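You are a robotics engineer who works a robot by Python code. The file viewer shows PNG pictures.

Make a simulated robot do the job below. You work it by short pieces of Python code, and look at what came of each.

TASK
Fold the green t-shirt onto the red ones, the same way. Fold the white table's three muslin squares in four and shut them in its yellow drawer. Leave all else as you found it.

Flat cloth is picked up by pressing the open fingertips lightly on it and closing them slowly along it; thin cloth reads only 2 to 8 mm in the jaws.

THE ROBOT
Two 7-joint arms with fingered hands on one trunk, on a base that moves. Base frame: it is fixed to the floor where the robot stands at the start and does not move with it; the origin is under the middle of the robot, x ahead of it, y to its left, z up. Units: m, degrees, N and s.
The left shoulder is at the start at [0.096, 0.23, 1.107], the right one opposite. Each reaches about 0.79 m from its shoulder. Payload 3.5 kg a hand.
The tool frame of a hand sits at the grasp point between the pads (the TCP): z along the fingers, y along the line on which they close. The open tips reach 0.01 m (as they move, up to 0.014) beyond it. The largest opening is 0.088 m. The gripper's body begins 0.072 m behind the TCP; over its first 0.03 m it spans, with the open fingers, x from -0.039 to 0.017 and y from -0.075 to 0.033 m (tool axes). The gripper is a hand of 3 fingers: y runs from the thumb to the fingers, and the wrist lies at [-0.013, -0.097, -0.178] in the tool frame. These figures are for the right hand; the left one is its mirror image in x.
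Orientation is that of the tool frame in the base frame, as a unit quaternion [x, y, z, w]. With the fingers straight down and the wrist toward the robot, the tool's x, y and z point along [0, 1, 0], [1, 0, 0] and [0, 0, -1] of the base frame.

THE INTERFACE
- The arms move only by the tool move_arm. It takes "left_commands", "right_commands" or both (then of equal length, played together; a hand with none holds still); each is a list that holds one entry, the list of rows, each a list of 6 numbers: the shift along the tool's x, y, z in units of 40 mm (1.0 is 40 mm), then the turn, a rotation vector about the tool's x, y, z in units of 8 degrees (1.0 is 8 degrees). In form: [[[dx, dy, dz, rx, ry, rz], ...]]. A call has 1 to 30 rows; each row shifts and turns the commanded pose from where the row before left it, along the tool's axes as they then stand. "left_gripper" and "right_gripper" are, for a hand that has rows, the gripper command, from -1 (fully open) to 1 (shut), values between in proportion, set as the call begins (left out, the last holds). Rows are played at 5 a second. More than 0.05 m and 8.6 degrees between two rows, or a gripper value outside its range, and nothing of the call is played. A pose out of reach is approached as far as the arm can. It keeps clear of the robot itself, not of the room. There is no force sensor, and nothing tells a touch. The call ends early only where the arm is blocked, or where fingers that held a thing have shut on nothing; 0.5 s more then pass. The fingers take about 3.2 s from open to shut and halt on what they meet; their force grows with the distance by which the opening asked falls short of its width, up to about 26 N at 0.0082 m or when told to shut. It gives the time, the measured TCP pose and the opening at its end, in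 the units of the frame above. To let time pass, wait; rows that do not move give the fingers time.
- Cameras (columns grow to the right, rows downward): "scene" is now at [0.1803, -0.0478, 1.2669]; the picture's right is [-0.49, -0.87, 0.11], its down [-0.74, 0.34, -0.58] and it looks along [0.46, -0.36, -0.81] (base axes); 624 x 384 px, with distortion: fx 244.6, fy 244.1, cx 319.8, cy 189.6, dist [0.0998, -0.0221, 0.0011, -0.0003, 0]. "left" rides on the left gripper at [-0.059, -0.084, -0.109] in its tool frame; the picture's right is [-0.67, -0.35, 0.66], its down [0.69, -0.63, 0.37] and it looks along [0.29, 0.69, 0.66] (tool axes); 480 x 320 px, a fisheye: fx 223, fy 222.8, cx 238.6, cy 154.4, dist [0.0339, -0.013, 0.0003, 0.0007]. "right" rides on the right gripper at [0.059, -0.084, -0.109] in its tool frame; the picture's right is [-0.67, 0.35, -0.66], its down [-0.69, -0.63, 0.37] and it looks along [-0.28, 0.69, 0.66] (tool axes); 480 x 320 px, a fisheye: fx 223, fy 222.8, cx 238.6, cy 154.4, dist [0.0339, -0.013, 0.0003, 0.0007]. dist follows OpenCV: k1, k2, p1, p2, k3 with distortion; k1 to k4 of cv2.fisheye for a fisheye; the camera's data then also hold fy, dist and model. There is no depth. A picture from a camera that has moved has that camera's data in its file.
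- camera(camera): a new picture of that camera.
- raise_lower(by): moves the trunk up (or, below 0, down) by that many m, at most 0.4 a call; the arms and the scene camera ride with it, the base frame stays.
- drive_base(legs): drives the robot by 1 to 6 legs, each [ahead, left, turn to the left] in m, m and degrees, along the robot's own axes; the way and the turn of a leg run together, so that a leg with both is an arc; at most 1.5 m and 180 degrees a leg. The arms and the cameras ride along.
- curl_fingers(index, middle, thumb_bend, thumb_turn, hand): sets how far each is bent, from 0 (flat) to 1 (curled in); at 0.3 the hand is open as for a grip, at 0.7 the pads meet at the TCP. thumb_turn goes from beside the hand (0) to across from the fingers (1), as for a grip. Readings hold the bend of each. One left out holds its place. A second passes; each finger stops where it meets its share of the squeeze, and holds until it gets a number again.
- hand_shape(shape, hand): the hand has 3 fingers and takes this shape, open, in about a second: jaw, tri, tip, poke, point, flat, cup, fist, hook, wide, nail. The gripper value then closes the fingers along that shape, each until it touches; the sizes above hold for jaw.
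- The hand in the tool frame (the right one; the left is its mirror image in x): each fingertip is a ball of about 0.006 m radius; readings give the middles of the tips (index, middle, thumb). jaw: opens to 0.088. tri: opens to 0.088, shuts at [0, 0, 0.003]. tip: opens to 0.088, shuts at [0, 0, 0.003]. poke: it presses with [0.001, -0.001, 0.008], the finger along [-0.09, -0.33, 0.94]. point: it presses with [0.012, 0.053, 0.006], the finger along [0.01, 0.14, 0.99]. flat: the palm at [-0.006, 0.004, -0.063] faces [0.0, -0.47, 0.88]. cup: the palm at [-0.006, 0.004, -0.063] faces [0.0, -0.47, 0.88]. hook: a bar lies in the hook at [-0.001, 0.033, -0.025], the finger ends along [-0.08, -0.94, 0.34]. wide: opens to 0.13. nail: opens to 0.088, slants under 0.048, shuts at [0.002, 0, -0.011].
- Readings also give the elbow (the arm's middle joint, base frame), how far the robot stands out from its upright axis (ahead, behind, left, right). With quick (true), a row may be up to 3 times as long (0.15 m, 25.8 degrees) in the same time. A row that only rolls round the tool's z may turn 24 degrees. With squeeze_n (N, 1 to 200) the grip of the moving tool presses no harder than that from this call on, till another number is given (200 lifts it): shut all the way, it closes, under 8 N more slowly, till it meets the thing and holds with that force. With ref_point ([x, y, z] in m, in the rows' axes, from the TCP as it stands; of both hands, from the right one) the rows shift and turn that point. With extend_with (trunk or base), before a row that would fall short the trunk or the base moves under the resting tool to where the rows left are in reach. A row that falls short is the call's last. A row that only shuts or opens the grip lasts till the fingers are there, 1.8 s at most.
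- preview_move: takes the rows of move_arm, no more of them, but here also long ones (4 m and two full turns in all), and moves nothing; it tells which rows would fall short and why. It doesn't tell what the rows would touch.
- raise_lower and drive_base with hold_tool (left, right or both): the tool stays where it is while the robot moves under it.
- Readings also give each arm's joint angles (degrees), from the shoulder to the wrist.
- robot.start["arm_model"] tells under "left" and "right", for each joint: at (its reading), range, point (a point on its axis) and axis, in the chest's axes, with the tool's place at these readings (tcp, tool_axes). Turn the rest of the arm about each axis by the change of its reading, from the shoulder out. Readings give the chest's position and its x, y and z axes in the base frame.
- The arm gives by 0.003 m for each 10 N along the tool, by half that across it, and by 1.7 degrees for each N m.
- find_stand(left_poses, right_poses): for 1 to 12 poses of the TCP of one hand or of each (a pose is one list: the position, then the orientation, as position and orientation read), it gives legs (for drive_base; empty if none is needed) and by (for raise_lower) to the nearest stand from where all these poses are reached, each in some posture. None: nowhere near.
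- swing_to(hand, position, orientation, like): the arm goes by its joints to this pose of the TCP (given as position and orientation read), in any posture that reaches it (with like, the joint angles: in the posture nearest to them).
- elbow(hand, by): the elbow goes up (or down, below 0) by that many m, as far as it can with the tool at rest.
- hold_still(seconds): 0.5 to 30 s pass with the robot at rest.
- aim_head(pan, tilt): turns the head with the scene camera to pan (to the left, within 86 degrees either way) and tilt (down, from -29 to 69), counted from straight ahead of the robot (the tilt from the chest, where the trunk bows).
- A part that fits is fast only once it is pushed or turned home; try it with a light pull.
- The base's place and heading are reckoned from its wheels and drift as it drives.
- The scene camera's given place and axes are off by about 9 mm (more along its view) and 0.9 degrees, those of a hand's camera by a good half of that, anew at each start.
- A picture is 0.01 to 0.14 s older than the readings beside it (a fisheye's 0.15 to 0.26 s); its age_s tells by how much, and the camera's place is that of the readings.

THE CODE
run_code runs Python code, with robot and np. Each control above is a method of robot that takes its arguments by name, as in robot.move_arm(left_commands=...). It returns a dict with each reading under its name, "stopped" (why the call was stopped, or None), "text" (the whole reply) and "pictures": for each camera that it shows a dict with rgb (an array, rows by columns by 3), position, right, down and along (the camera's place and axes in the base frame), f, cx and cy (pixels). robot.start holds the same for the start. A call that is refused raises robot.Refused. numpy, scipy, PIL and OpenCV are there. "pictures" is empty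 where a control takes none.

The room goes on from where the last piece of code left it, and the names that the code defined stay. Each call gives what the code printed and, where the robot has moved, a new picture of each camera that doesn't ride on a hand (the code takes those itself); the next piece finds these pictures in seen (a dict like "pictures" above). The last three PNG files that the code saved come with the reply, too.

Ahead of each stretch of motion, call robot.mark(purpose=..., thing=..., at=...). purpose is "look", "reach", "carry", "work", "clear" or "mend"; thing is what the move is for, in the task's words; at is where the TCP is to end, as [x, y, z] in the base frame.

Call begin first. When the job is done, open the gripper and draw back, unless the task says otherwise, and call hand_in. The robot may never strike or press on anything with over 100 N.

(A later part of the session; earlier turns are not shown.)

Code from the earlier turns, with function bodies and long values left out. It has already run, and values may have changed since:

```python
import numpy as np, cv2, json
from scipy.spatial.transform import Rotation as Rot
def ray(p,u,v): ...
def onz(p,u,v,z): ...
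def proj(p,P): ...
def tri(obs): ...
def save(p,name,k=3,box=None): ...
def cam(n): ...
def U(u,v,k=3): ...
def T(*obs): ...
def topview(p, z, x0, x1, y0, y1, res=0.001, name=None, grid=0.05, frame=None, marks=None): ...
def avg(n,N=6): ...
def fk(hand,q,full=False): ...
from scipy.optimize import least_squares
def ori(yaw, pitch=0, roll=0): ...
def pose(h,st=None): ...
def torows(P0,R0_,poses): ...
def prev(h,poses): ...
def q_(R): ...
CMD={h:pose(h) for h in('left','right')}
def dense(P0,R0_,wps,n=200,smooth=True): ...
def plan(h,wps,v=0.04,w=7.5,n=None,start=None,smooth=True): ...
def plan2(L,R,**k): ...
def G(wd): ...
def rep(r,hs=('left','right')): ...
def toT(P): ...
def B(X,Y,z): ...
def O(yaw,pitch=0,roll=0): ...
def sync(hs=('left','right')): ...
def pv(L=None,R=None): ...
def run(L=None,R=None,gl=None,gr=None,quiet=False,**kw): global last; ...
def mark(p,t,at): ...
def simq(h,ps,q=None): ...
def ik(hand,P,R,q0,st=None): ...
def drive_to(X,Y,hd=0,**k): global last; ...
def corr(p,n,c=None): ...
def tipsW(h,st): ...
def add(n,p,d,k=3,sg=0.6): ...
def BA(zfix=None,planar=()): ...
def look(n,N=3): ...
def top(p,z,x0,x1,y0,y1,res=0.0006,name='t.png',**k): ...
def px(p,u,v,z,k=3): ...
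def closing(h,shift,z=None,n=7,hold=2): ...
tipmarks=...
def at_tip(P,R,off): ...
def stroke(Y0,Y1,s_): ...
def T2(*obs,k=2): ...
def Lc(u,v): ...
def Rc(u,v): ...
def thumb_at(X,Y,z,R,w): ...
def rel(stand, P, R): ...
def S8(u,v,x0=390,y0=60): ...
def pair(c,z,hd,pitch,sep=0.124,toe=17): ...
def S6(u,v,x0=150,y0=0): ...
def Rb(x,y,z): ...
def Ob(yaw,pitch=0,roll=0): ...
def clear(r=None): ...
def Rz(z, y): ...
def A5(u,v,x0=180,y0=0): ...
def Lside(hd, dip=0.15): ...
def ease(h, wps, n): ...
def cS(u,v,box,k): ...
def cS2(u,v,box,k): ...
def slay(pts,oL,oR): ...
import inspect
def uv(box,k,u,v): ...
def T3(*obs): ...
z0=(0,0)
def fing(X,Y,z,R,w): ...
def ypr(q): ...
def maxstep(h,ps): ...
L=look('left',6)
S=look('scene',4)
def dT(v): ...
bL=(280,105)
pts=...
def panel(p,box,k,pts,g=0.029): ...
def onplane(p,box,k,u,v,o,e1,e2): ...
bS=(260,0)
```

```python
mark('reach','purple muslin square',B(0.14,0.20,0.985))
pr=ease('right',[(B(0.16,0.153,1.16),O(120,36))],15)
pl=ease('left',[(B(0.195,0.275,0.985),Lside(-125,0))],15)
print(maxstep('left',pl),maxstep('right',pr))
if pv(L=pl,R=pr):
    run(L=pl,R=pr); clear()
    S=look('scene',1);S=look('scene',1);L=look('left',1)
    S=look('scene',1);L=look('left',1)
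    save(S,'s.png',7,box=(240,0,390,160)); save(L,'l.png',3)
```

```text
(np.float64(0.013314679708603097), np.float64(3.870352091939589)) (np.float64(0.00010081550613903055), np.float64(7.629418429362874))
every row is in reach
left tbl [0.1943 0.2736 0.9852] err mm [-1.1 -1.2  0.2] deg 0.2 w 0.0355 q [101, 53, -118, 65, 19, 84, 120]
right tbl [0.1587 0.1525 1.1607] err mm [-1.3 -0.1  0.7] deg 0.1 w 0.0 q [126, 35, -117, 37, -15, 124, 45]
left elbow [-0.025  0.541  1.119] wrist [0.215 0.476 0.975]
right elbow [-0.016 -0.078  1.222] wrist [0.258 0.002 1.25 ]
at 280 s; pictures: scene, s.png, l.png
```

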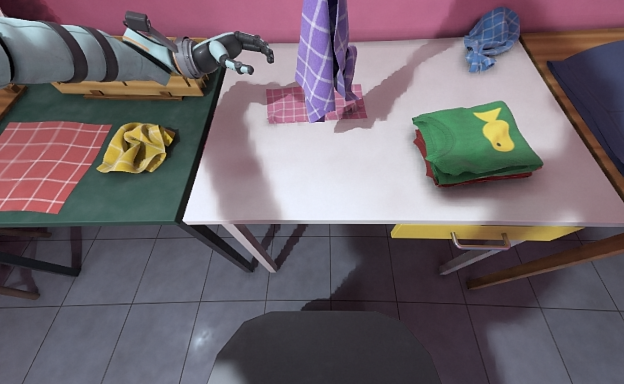

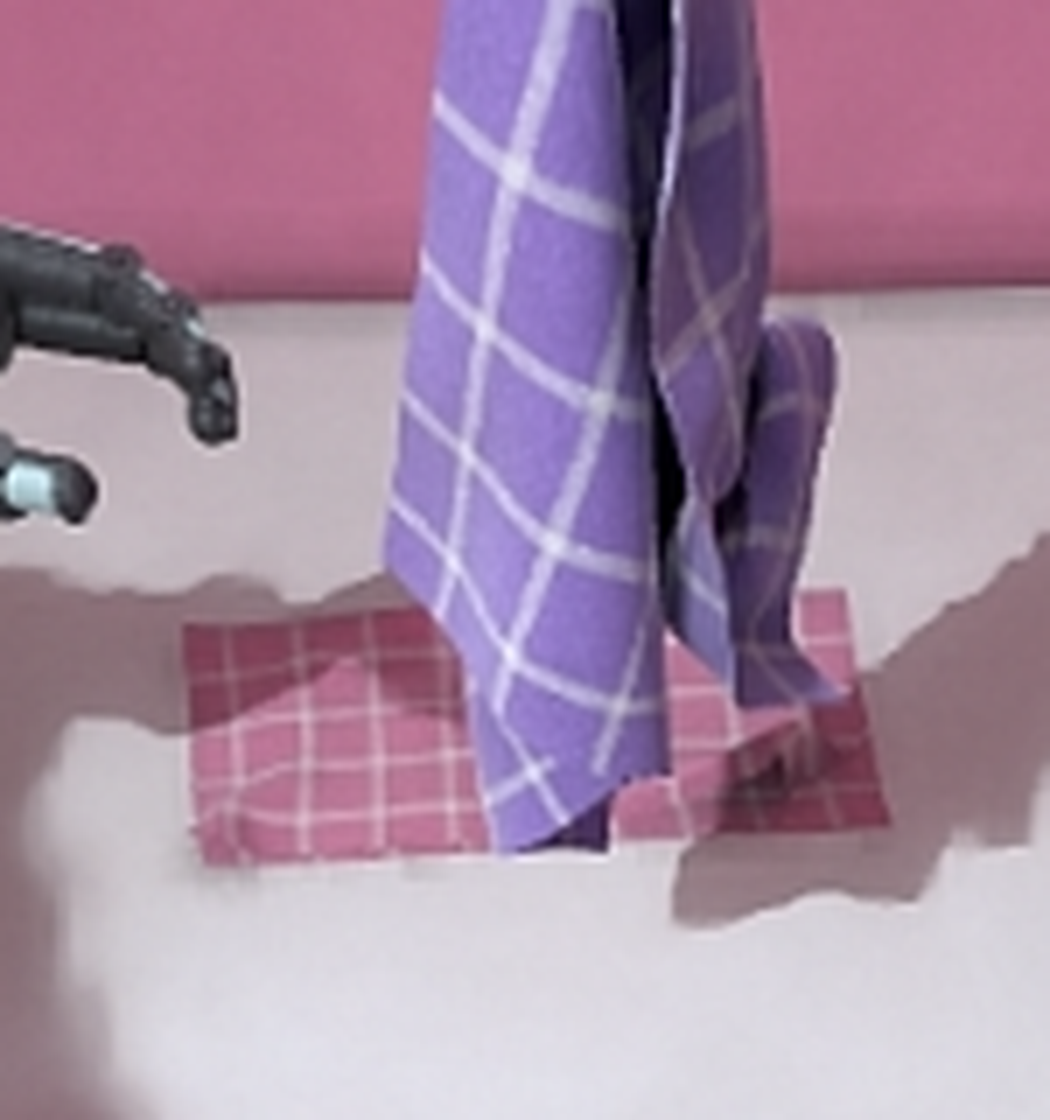

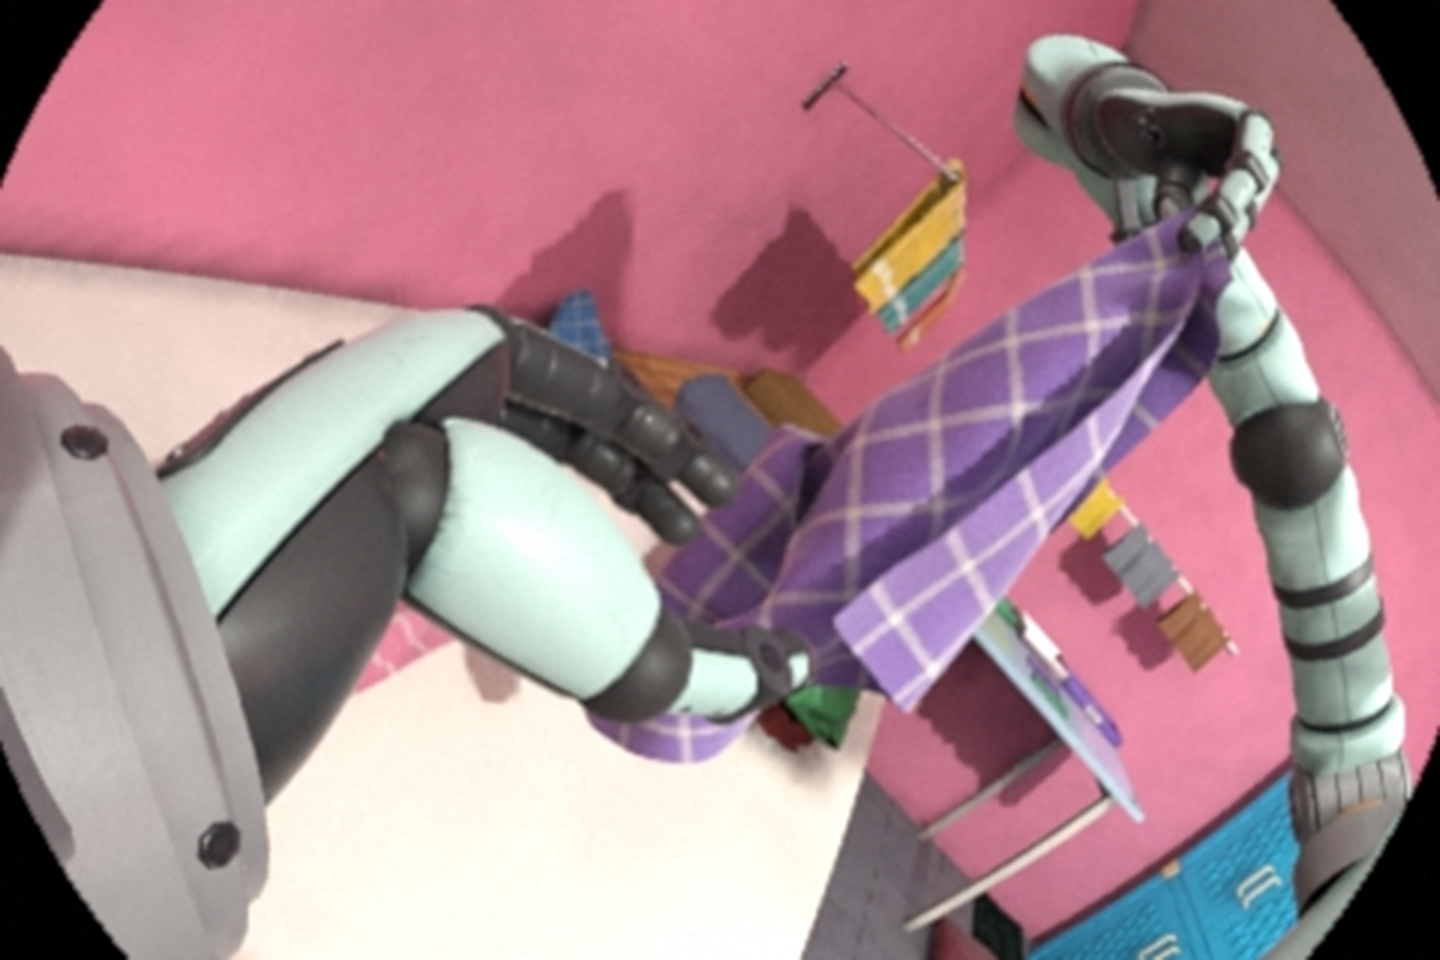

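```python
bS=(240,0)
for nm,l,s in (('corner',(833,620),(383,565)),('x00',(895,618),(453,560)),('x10',(970,568),(467,455)),('x20',(1035,518),(485,332)),('x01',(930,672),(512,658))):
    print(nm,T3((L,z0,3,*l),(S,bS,7,*s)))
S2=look('scene',1);L2=look('left',1)
print(np.abs(S2['rgb'][0:130,280:370].astype(int)-S['rgb'][0:130,280:370]).mean(),np.abs(S2['rgb'][150:210,280:370].astype(int)-S['rgb'][150:210,280:370]).mean())
print(tipmarks('left'))
```

```text
corner (array([0.165 , 0.2128, 0.9722]), array([0.0017, 0.0017]))
x00 (array([0.1504, 0.1944, 0.9834]), array([0.0008, 0.0008]))
x10 (array([0.1457, 0.1891, 1.0127]), array([0.0006, 0.0006]))
x20 (array([0.1428, 0.1836, 1.0402]), array([0.0001, 0.0001]))
x01 (array([0.1247, 0.1805, 0.9764]), array([0.0003, 0.0003]))
6.227863247863248 0.8617283950617284
[array([0.21196864, 0.25772169, 0.99031577]), array([0.21221612, 0.25735228, 0.9755157 ]), array([0.17309656, 0.28518631, 0.98536949])]
at 280 s; pictures: none, as the robot has not moved
```

```python
Rl=Lside(-130,0)
pl=plan('left',[(B(0.182,0.233,0.987),Rl),(B(0.155,0.201,0.987),Rl)],v=0.018)
if pv(L=pl):
    run(L=pl)
    S=look('scene',1);L=look('left',1)
    save(S,'s.png',7,box=(240,0,390,160)); save(L,'l.png',3)
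```

```text
every row is in reach
left tbl [0.1535 0.1995 0.9871] err mm [-1.8 -1.1  0.1] deg 0.2 w 0.0355 q [105, 50, -118, 76, 25, 75, 118]
at 282 s; pictures: scene, s.png, l.png
```

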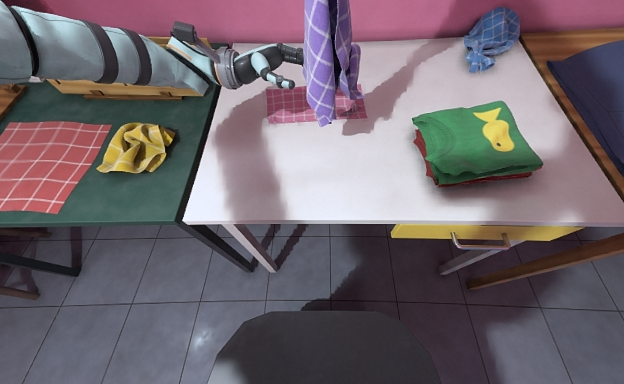

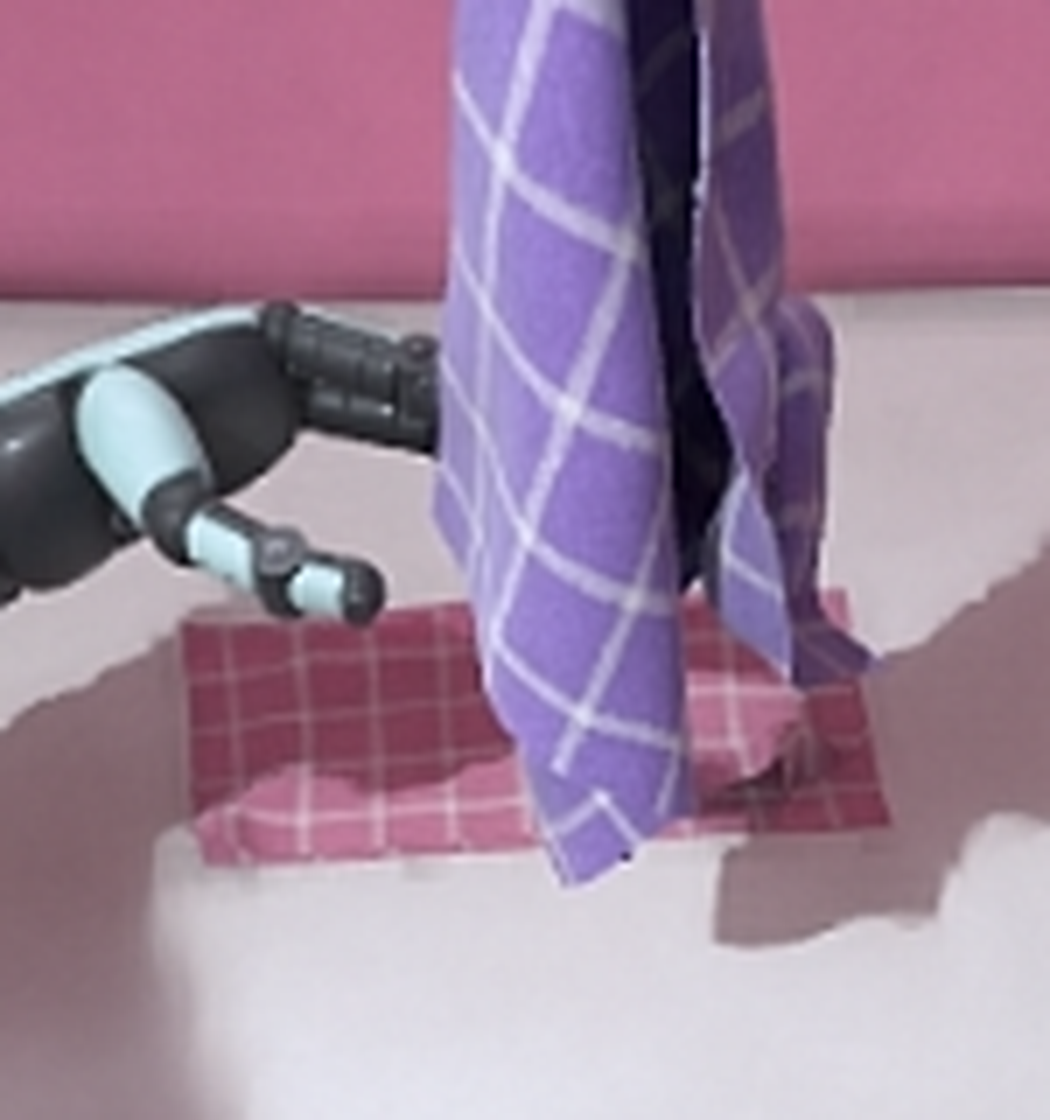

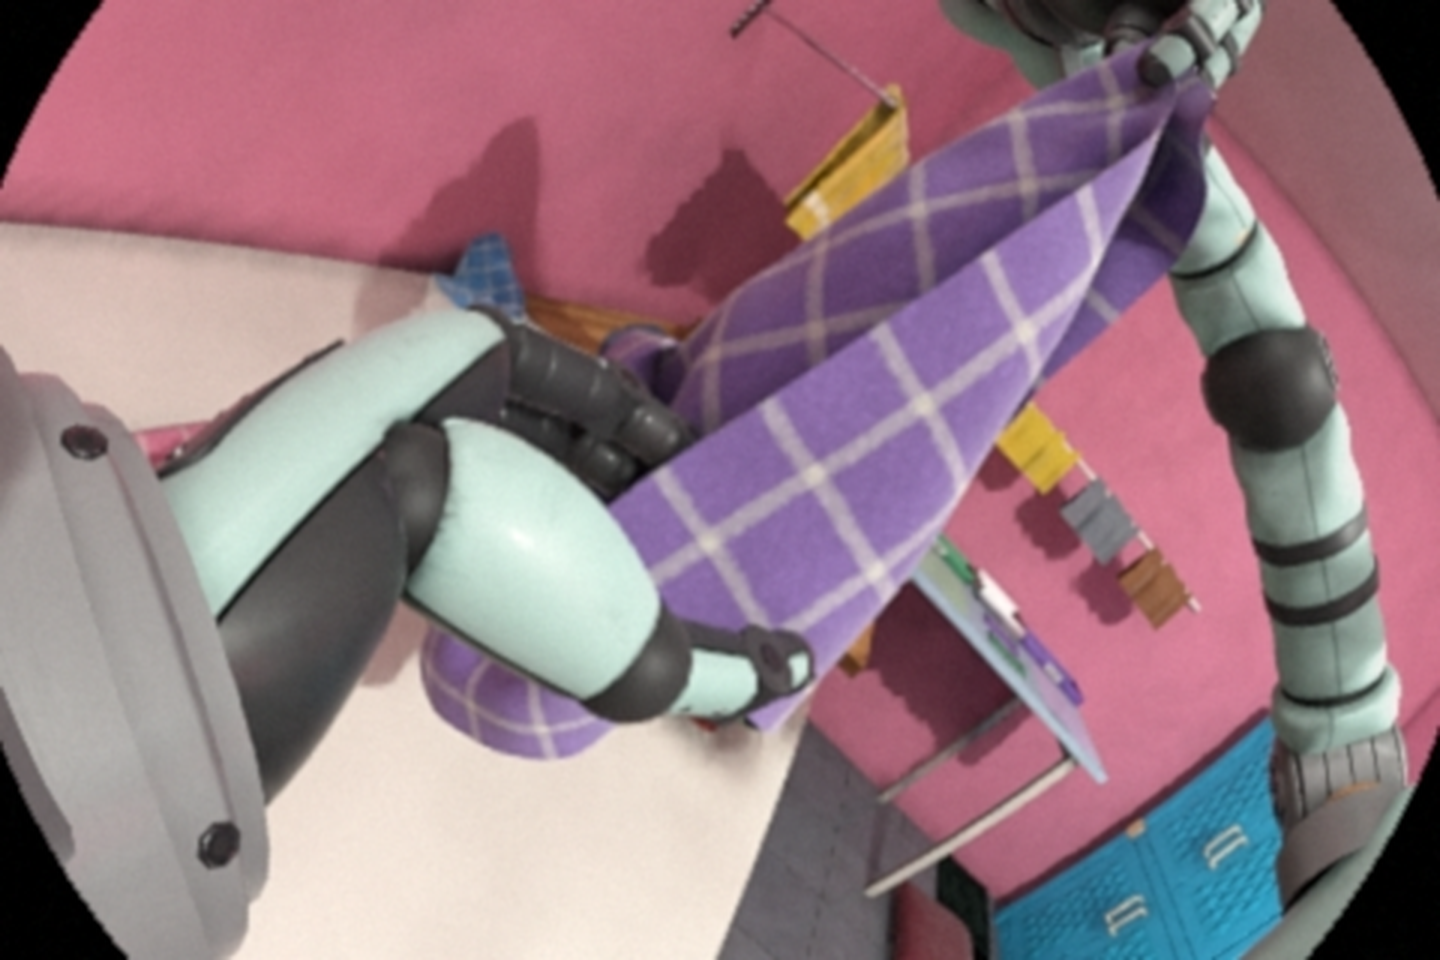

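```python
S=look('scene',1);L=look('left',1)
save(S,'s.png',7,box=(240,0,390,160)); save(L,'l.png',3)
```

```text
at 284 s; pictures: s.png, l.png
```

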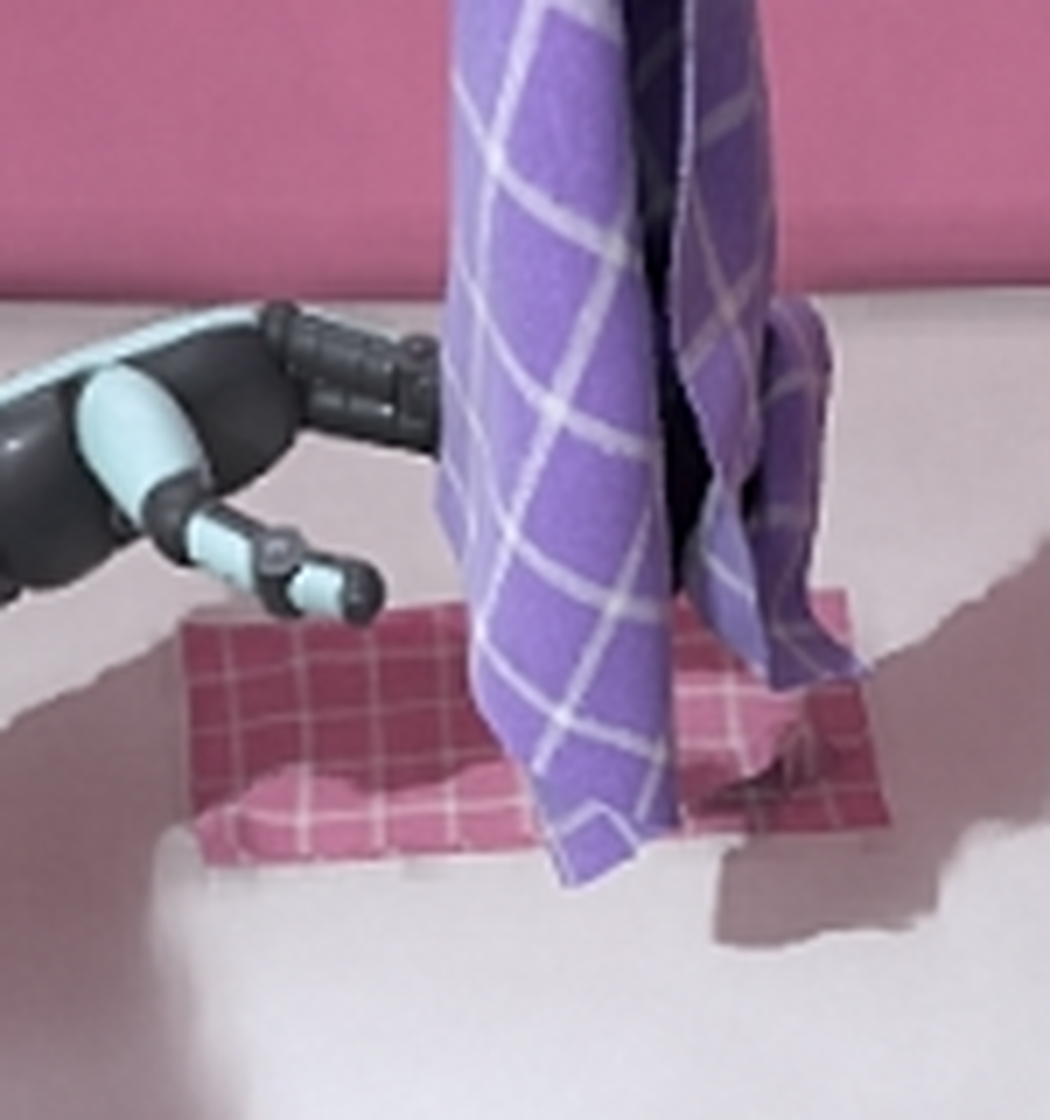

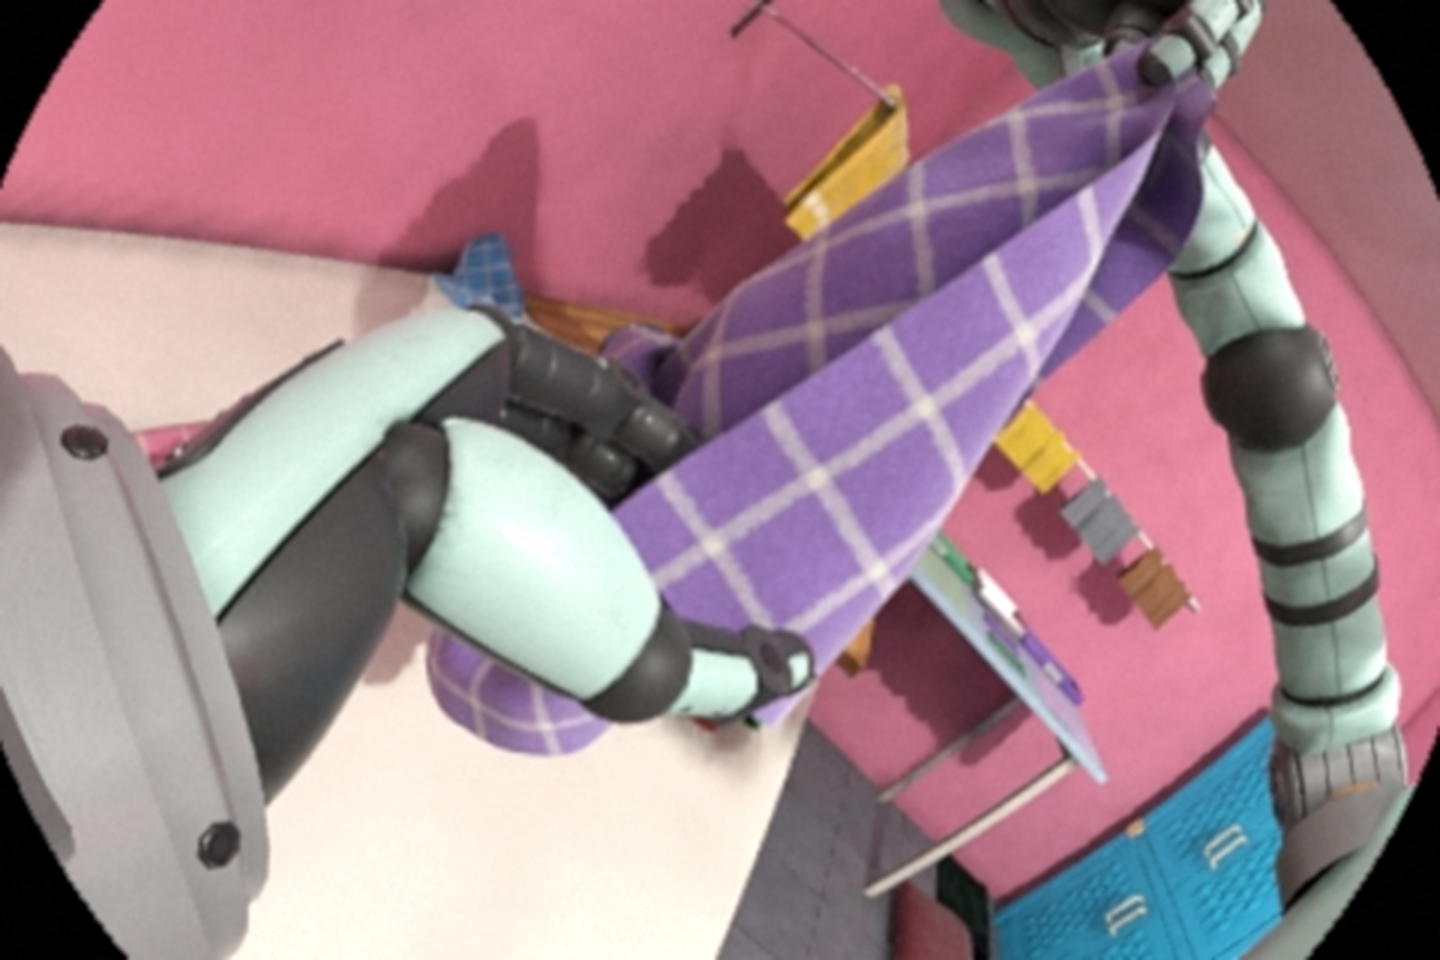

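```python
def intool(h,PT):
    P,Rm=CMD[h]; return (Rm.T@(B(*PT)-P)).round(4)
for nm,l,s in (('x11',(878,578),(512,535)),('x21',(962,478),(555,408)),('x01',(772,637),(482,640)),('x20',(925,408),(480,308)),('x30',(1027,332),(493,162)),('hem0',(662,473),(440,478))):
    X,e=T3((L,z0,3,*l),(S,bS,7,*s)); print(nm,X,e,intool('left',X))
pts=[(0,0,712,548),(1,0,820,478),(2,0,925,408),(3,0,1027,332),(0,1,772,637),(1,1,878,578),(2,1,962,478)]
for o,e1,e2,e in panel(L,z0,3,pts):
    K=o-0.018*e1-0.021*e2
    print(round(e,2),intool('left',toT(o)),intool('left',toT(K)))
```

```text
x11 [0.1285 0.1793 1.0047] [0.0005 0.0005] [-0.0177 -0.0064  0.0337]
x21 [0.13   0.1689 1.0343] [0.0013 0.0013] [-0.0473  0.0015  0.0407]
x01 [0.1345 0.1871 0.9752] [0.0017 0.0017] [ 0.0118 -0.0068  0.0238]
x20 [0.1508 0.1845 1.0406] [0.0002 0.0002] [-0.0536  0.0074  0.0153]
x30 [0.1463 0.1802 1.0701] [0.0004 0.0004] [-0.0831  0.0067  0.0215]
hem0 [0.1799 0.1975 0.9865] [0.0032 0.0032] [ 0.0005  0.0213 -0.0133]
3.14 [-0.0005  0.0011 -0.0073] [ 0.0105  0.0065 -0.0321]
4.34 [0.0043 0.0154 0.011 ] [0.0209 0.0376 0.0103]
at 284 s; pictures: none, as the robot has not moved
```

```python
def Rside(hd,dip=0.0):
    a=np.radians(hd);return Rz((np.cos(a),np.sin(a),-dip),(np.sin(a),-np.cos(a),0))
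def slerp(Ra,Rb_,t):
    return (Rot.from_matrix(Ra)*Rot.from_rotvec((Rot.from_matrix(Ra).inv()*Rot.from_matrix(Rb_)).as_rotvec()*t)).as_matrix()
run(L=closing('left',0.007,n=5,hold=2),gl=1)
L=look('left',1); save(L,'l.png',3)
mark('work','purple muslin square',B(0.16,0.19,1.19))
Rl0=CMD['left'][1];Rl1=O(-20,35);Rr0=CMD['right'][1];Rr2=Rside(100,0.1);Rr1=slerp(Rr0,Rr2,0.7)
pl=plan('left',[(B(0.165,0.255,1.08),slerp(Rl0,Rl1,0.5)),(B(0.16,0.19,1.19),Rl1)],n=14)
pr=plan('right',[(B(0.155,0.10,1.105),slerp(Rr0,Rr1,0.5)),(B(0.15,0.08,1.07),Rr1)],n=14)
print(maxstep('left',pl),maxstep('right',pr),[round(float(np.linalg.norm(a[0]-b[0])),3) for a,b in zip(pl,pr)])
print(pv(L=pl,R=pr))
```

```text
left tbl [0.1594 0.1947 0.9875] err mm [-1.3 -1.5  0.5] deg 0.2 w 0.0 q [105, 49, -118, 74, 24, 75, 119]
(np.float64(0.023845287076170188), np.float64(7.307902684970962)) (np.float64(0.01335036409685211), np.float64(5.494812272975017)) [0.167, 0.159, 0.156, 0.154, 0.155, 0.156, 0.157, 0.158, 0.159, 0.159, 0.159, 0.16, 0.161, 0.163]
every row is in reach
True
at 286 s; pictures: scene, l.png
```

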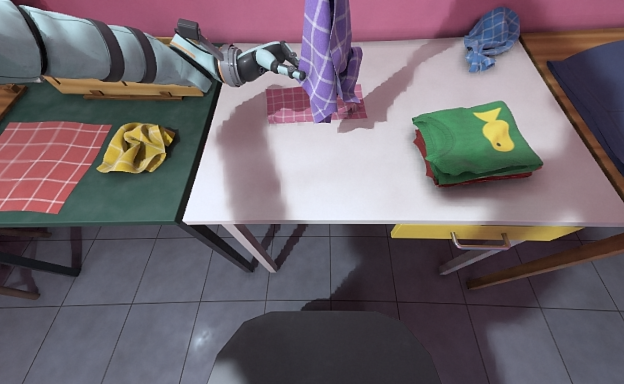

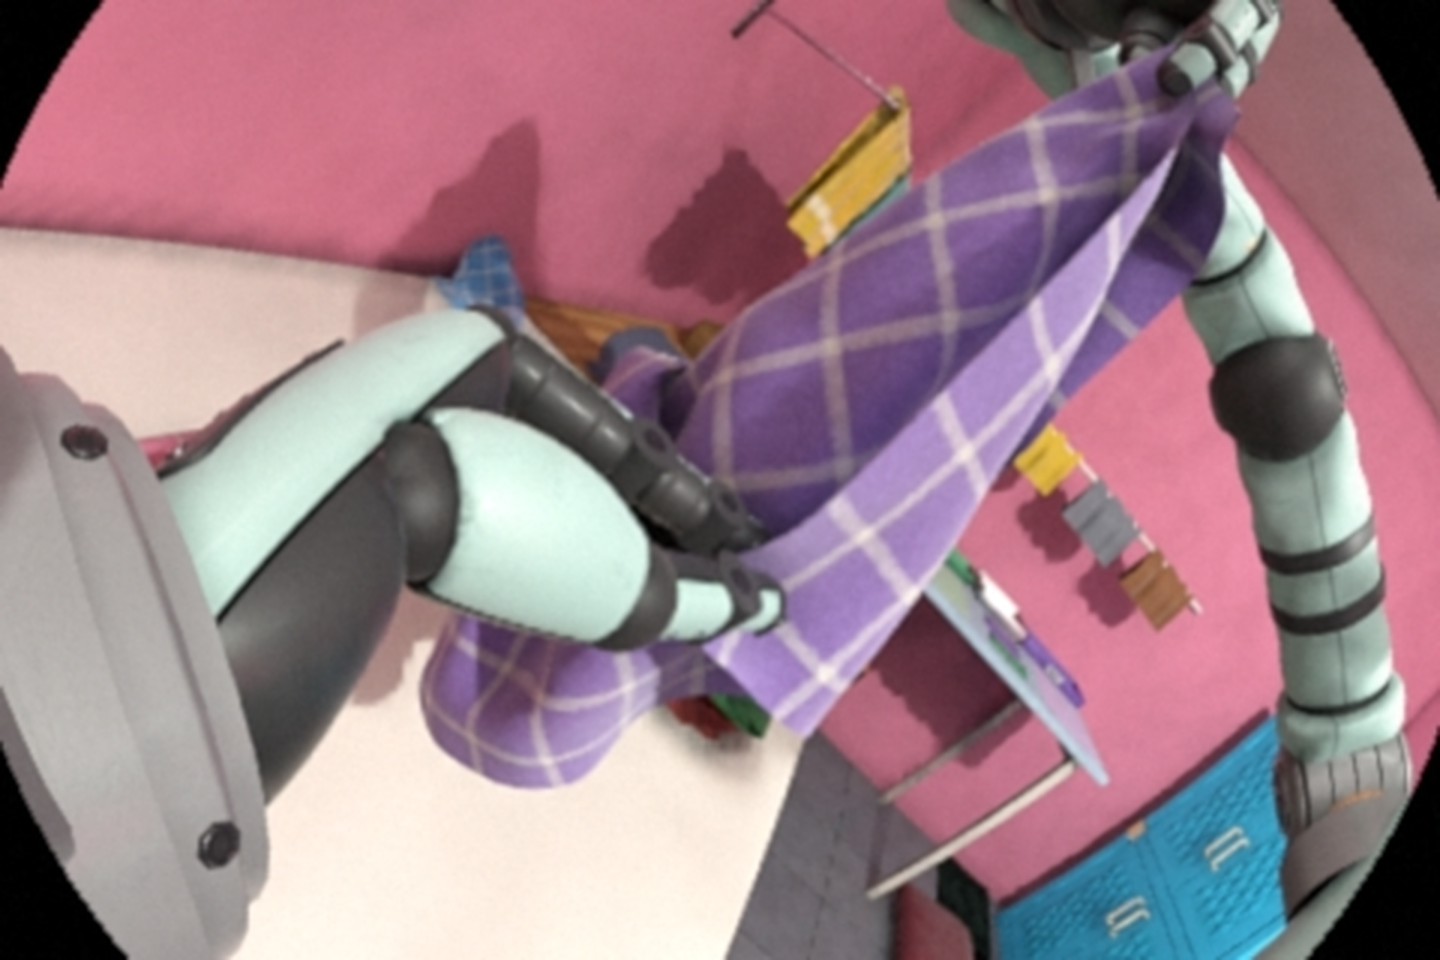

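```python
run(L=pl,R=pr); clear()
S=look('scene',1);L=look('left',1);R=look('right',1)
save(S,'s.png',5,box=(220,0,440,200)); save(L,'l.png',2.5); save(R,'r.png',2.5)
```

```text
left tbl [0.1587 0.1883 1.1904] err mm [-1.7 -1.3  0.4] deg 0.3 w 0.0 q [170, 53, -132, 115, 63, -37, 117]
right tbl [0.1496 0.0789 1.0709] err mm [-0.6 -1.   0.9] deg 0.1 w 0.0 q [120, 67, -124, 93, 36, 64, 92]
left elbow [-0.181  0.475  1.378] wrist [-0.01   0.264  1.282]
right elbow [-0.074 -0.243  1.207] wrist [ 0.148 -0.123  1.071]
at 292 s; pictures: scene, s.png, l.png, r.png
```

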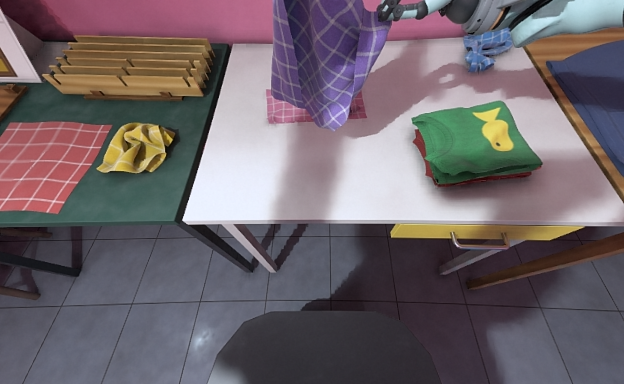

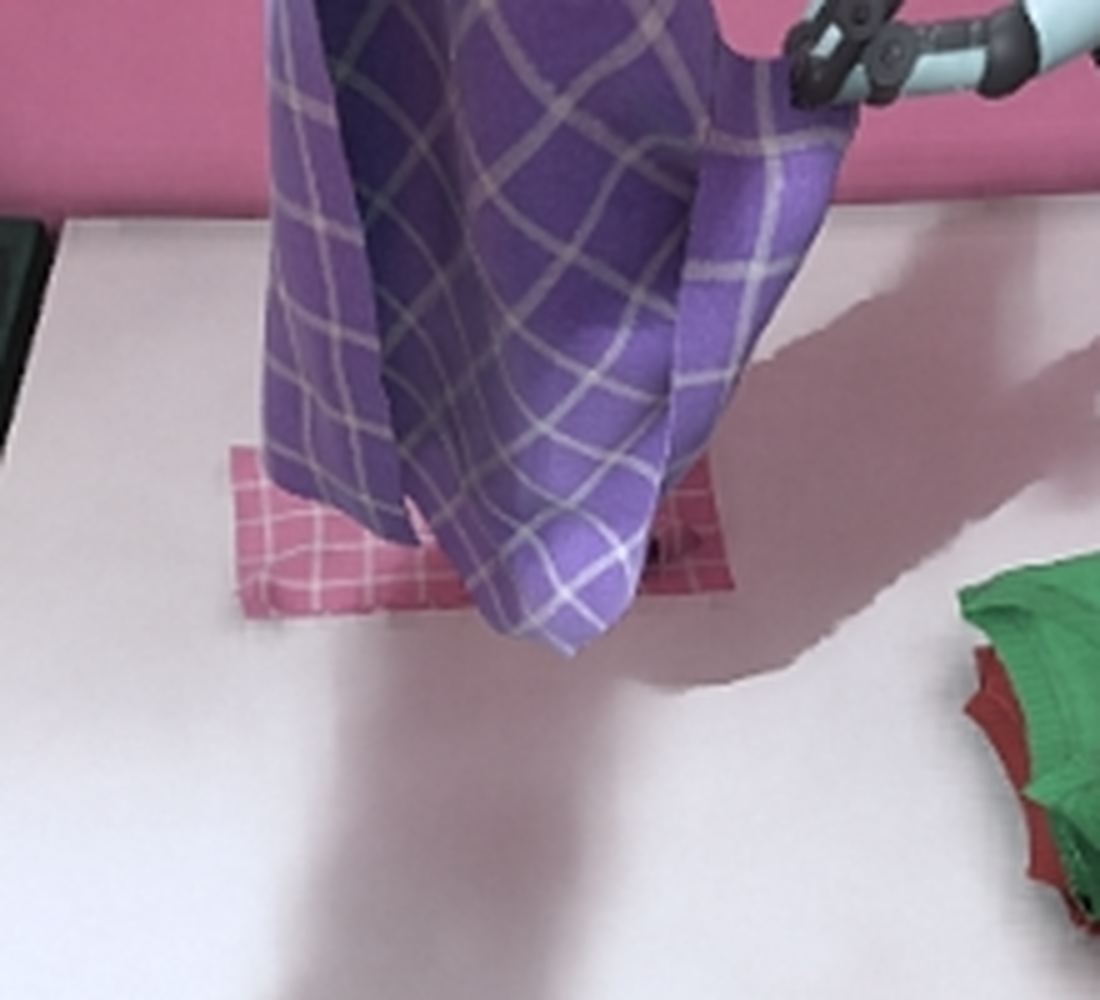

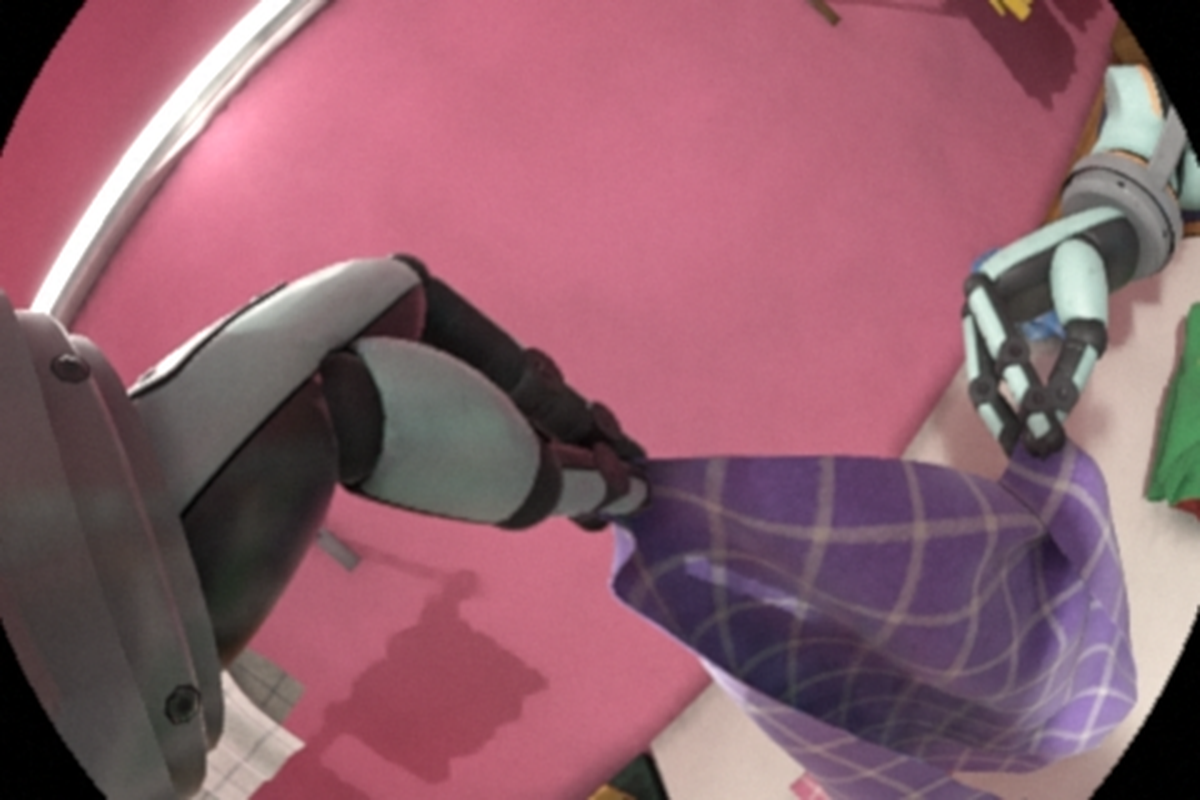

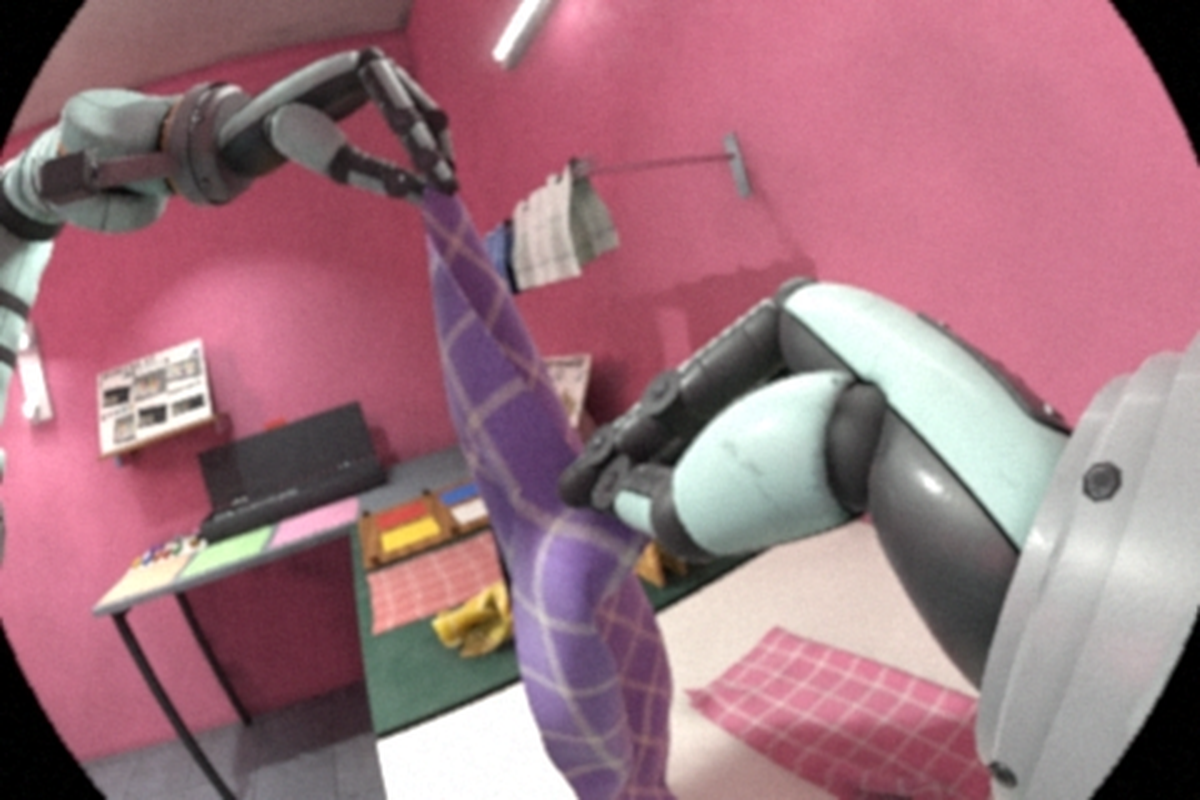

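```python
mark('reach','purple muslin square',B(0.15,0.13,0.95))
P,Rr=CMD['right']
pr=[(P,Rr)]*3+plan('right',[(B(0.15,0.035,1.045),slerp(Rr,Rr2,0.4)),(B(0.155,0.03,0.965),Rr2)],n=7)
if pv(R=pr): run(R=pr,gr=G(0.036)); clear()
for i in range(3): S=look('scene',1)
S=look('scene',1);R=look('right',1);L=look('left',1)
save(S,'s.png',6,box=(240,0,420,170)); save(L,'l.png',2.5); save(R,'r.png',3)
```

```text
every row is in reach
right tbl [0.154  0.0291 0.965 ] err mm [-1.2 -0.6  0. ] deg 0.4 w 0.0352 q [105, 74, -122, 102, 53, 48, 99]
left elbow [-0.181  0.474  1.377] wrist [-0.01   0.264  1.282]
right elbow [-0.094 -0.286  1.156] wrist [ 0.088 -0.162  0.972]
at 298 s; pictures: scene, s.png, l.png, r.png
```

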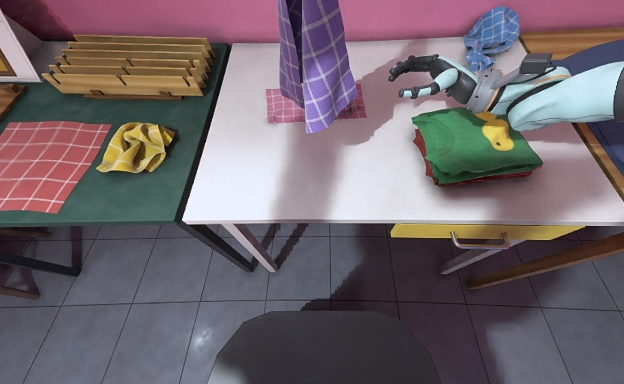

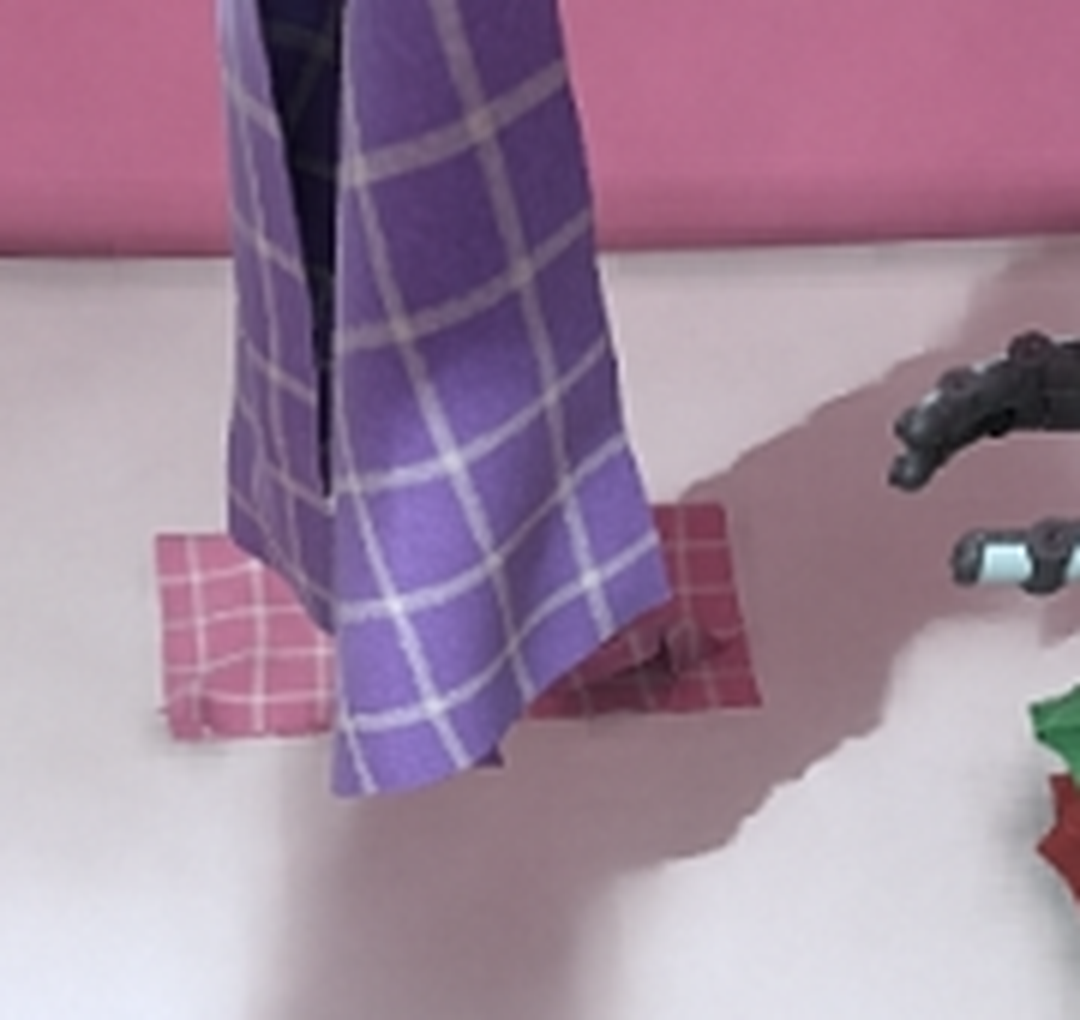

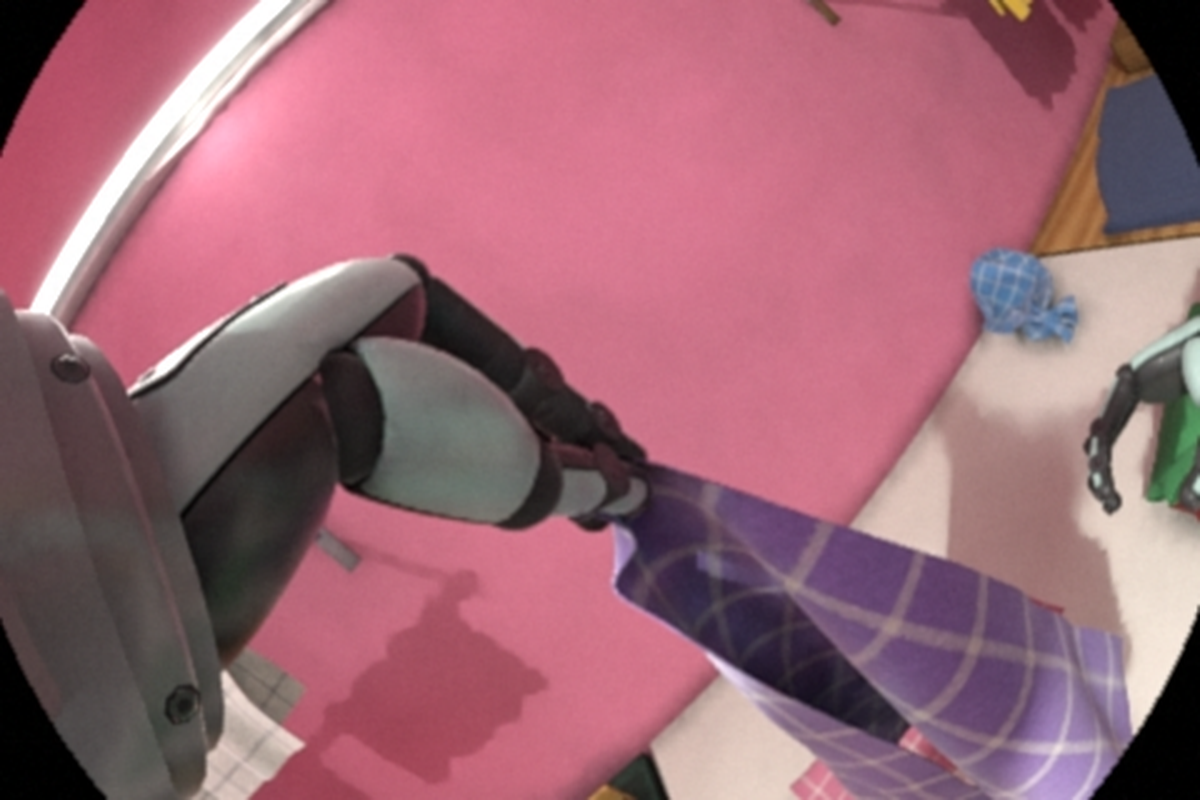

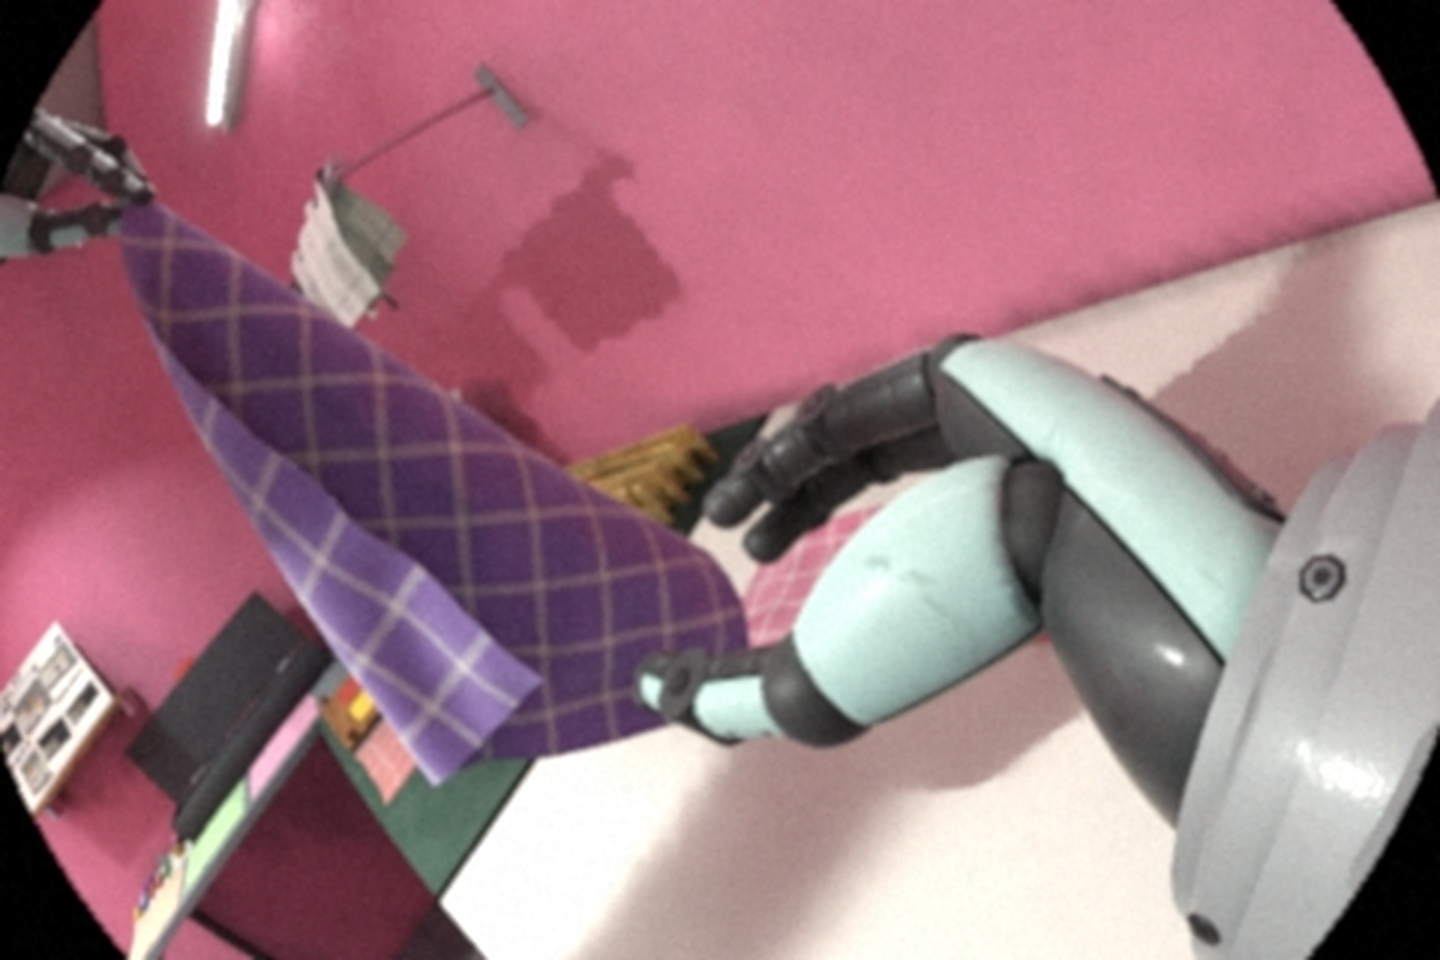

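```python
bS=(240,0)
for nm,l,s in (('corner',(543,683),(672,597)),('x00',(465,665),(590,583)),('x10',(398,612),(567,490)),('x20',(322,557),(553,392)),('x01',(432,710),(515,648)),('hem0',(483,632),(655,538))):
    print(nm,T3((R,z0,3,*l),(S,bS,6,*s)))
S2=look('scene',1);R2=look('right',1)
save(S2,'s.png',6,box=(240,0,420,170)); save(R2,'r.png',3)
```

```text
corner (array([0.1329, 0.1117, 0.951 ]), array([0.0028, 0.0028]))
x00 (array([0.124 , 0.137 , 0.9663]), array([0.0012, 0.0012]))
x10 (array([0.1238, 0.1446, 0.995 ]), array([0.002, 0.002]))
x20 (array([0.1196, 0.1494, 1.0259]), array([0.0013, 0.0013]))
x01 (array([0.1062, 0.1581, 0.9596]), array([0.0016, 0.0016]))
hem0 (array([0.133 , 0.1191, 0.9736]), array([0.0009, 0.0009]))
at 301 s; pictures: s.png, r.png
```

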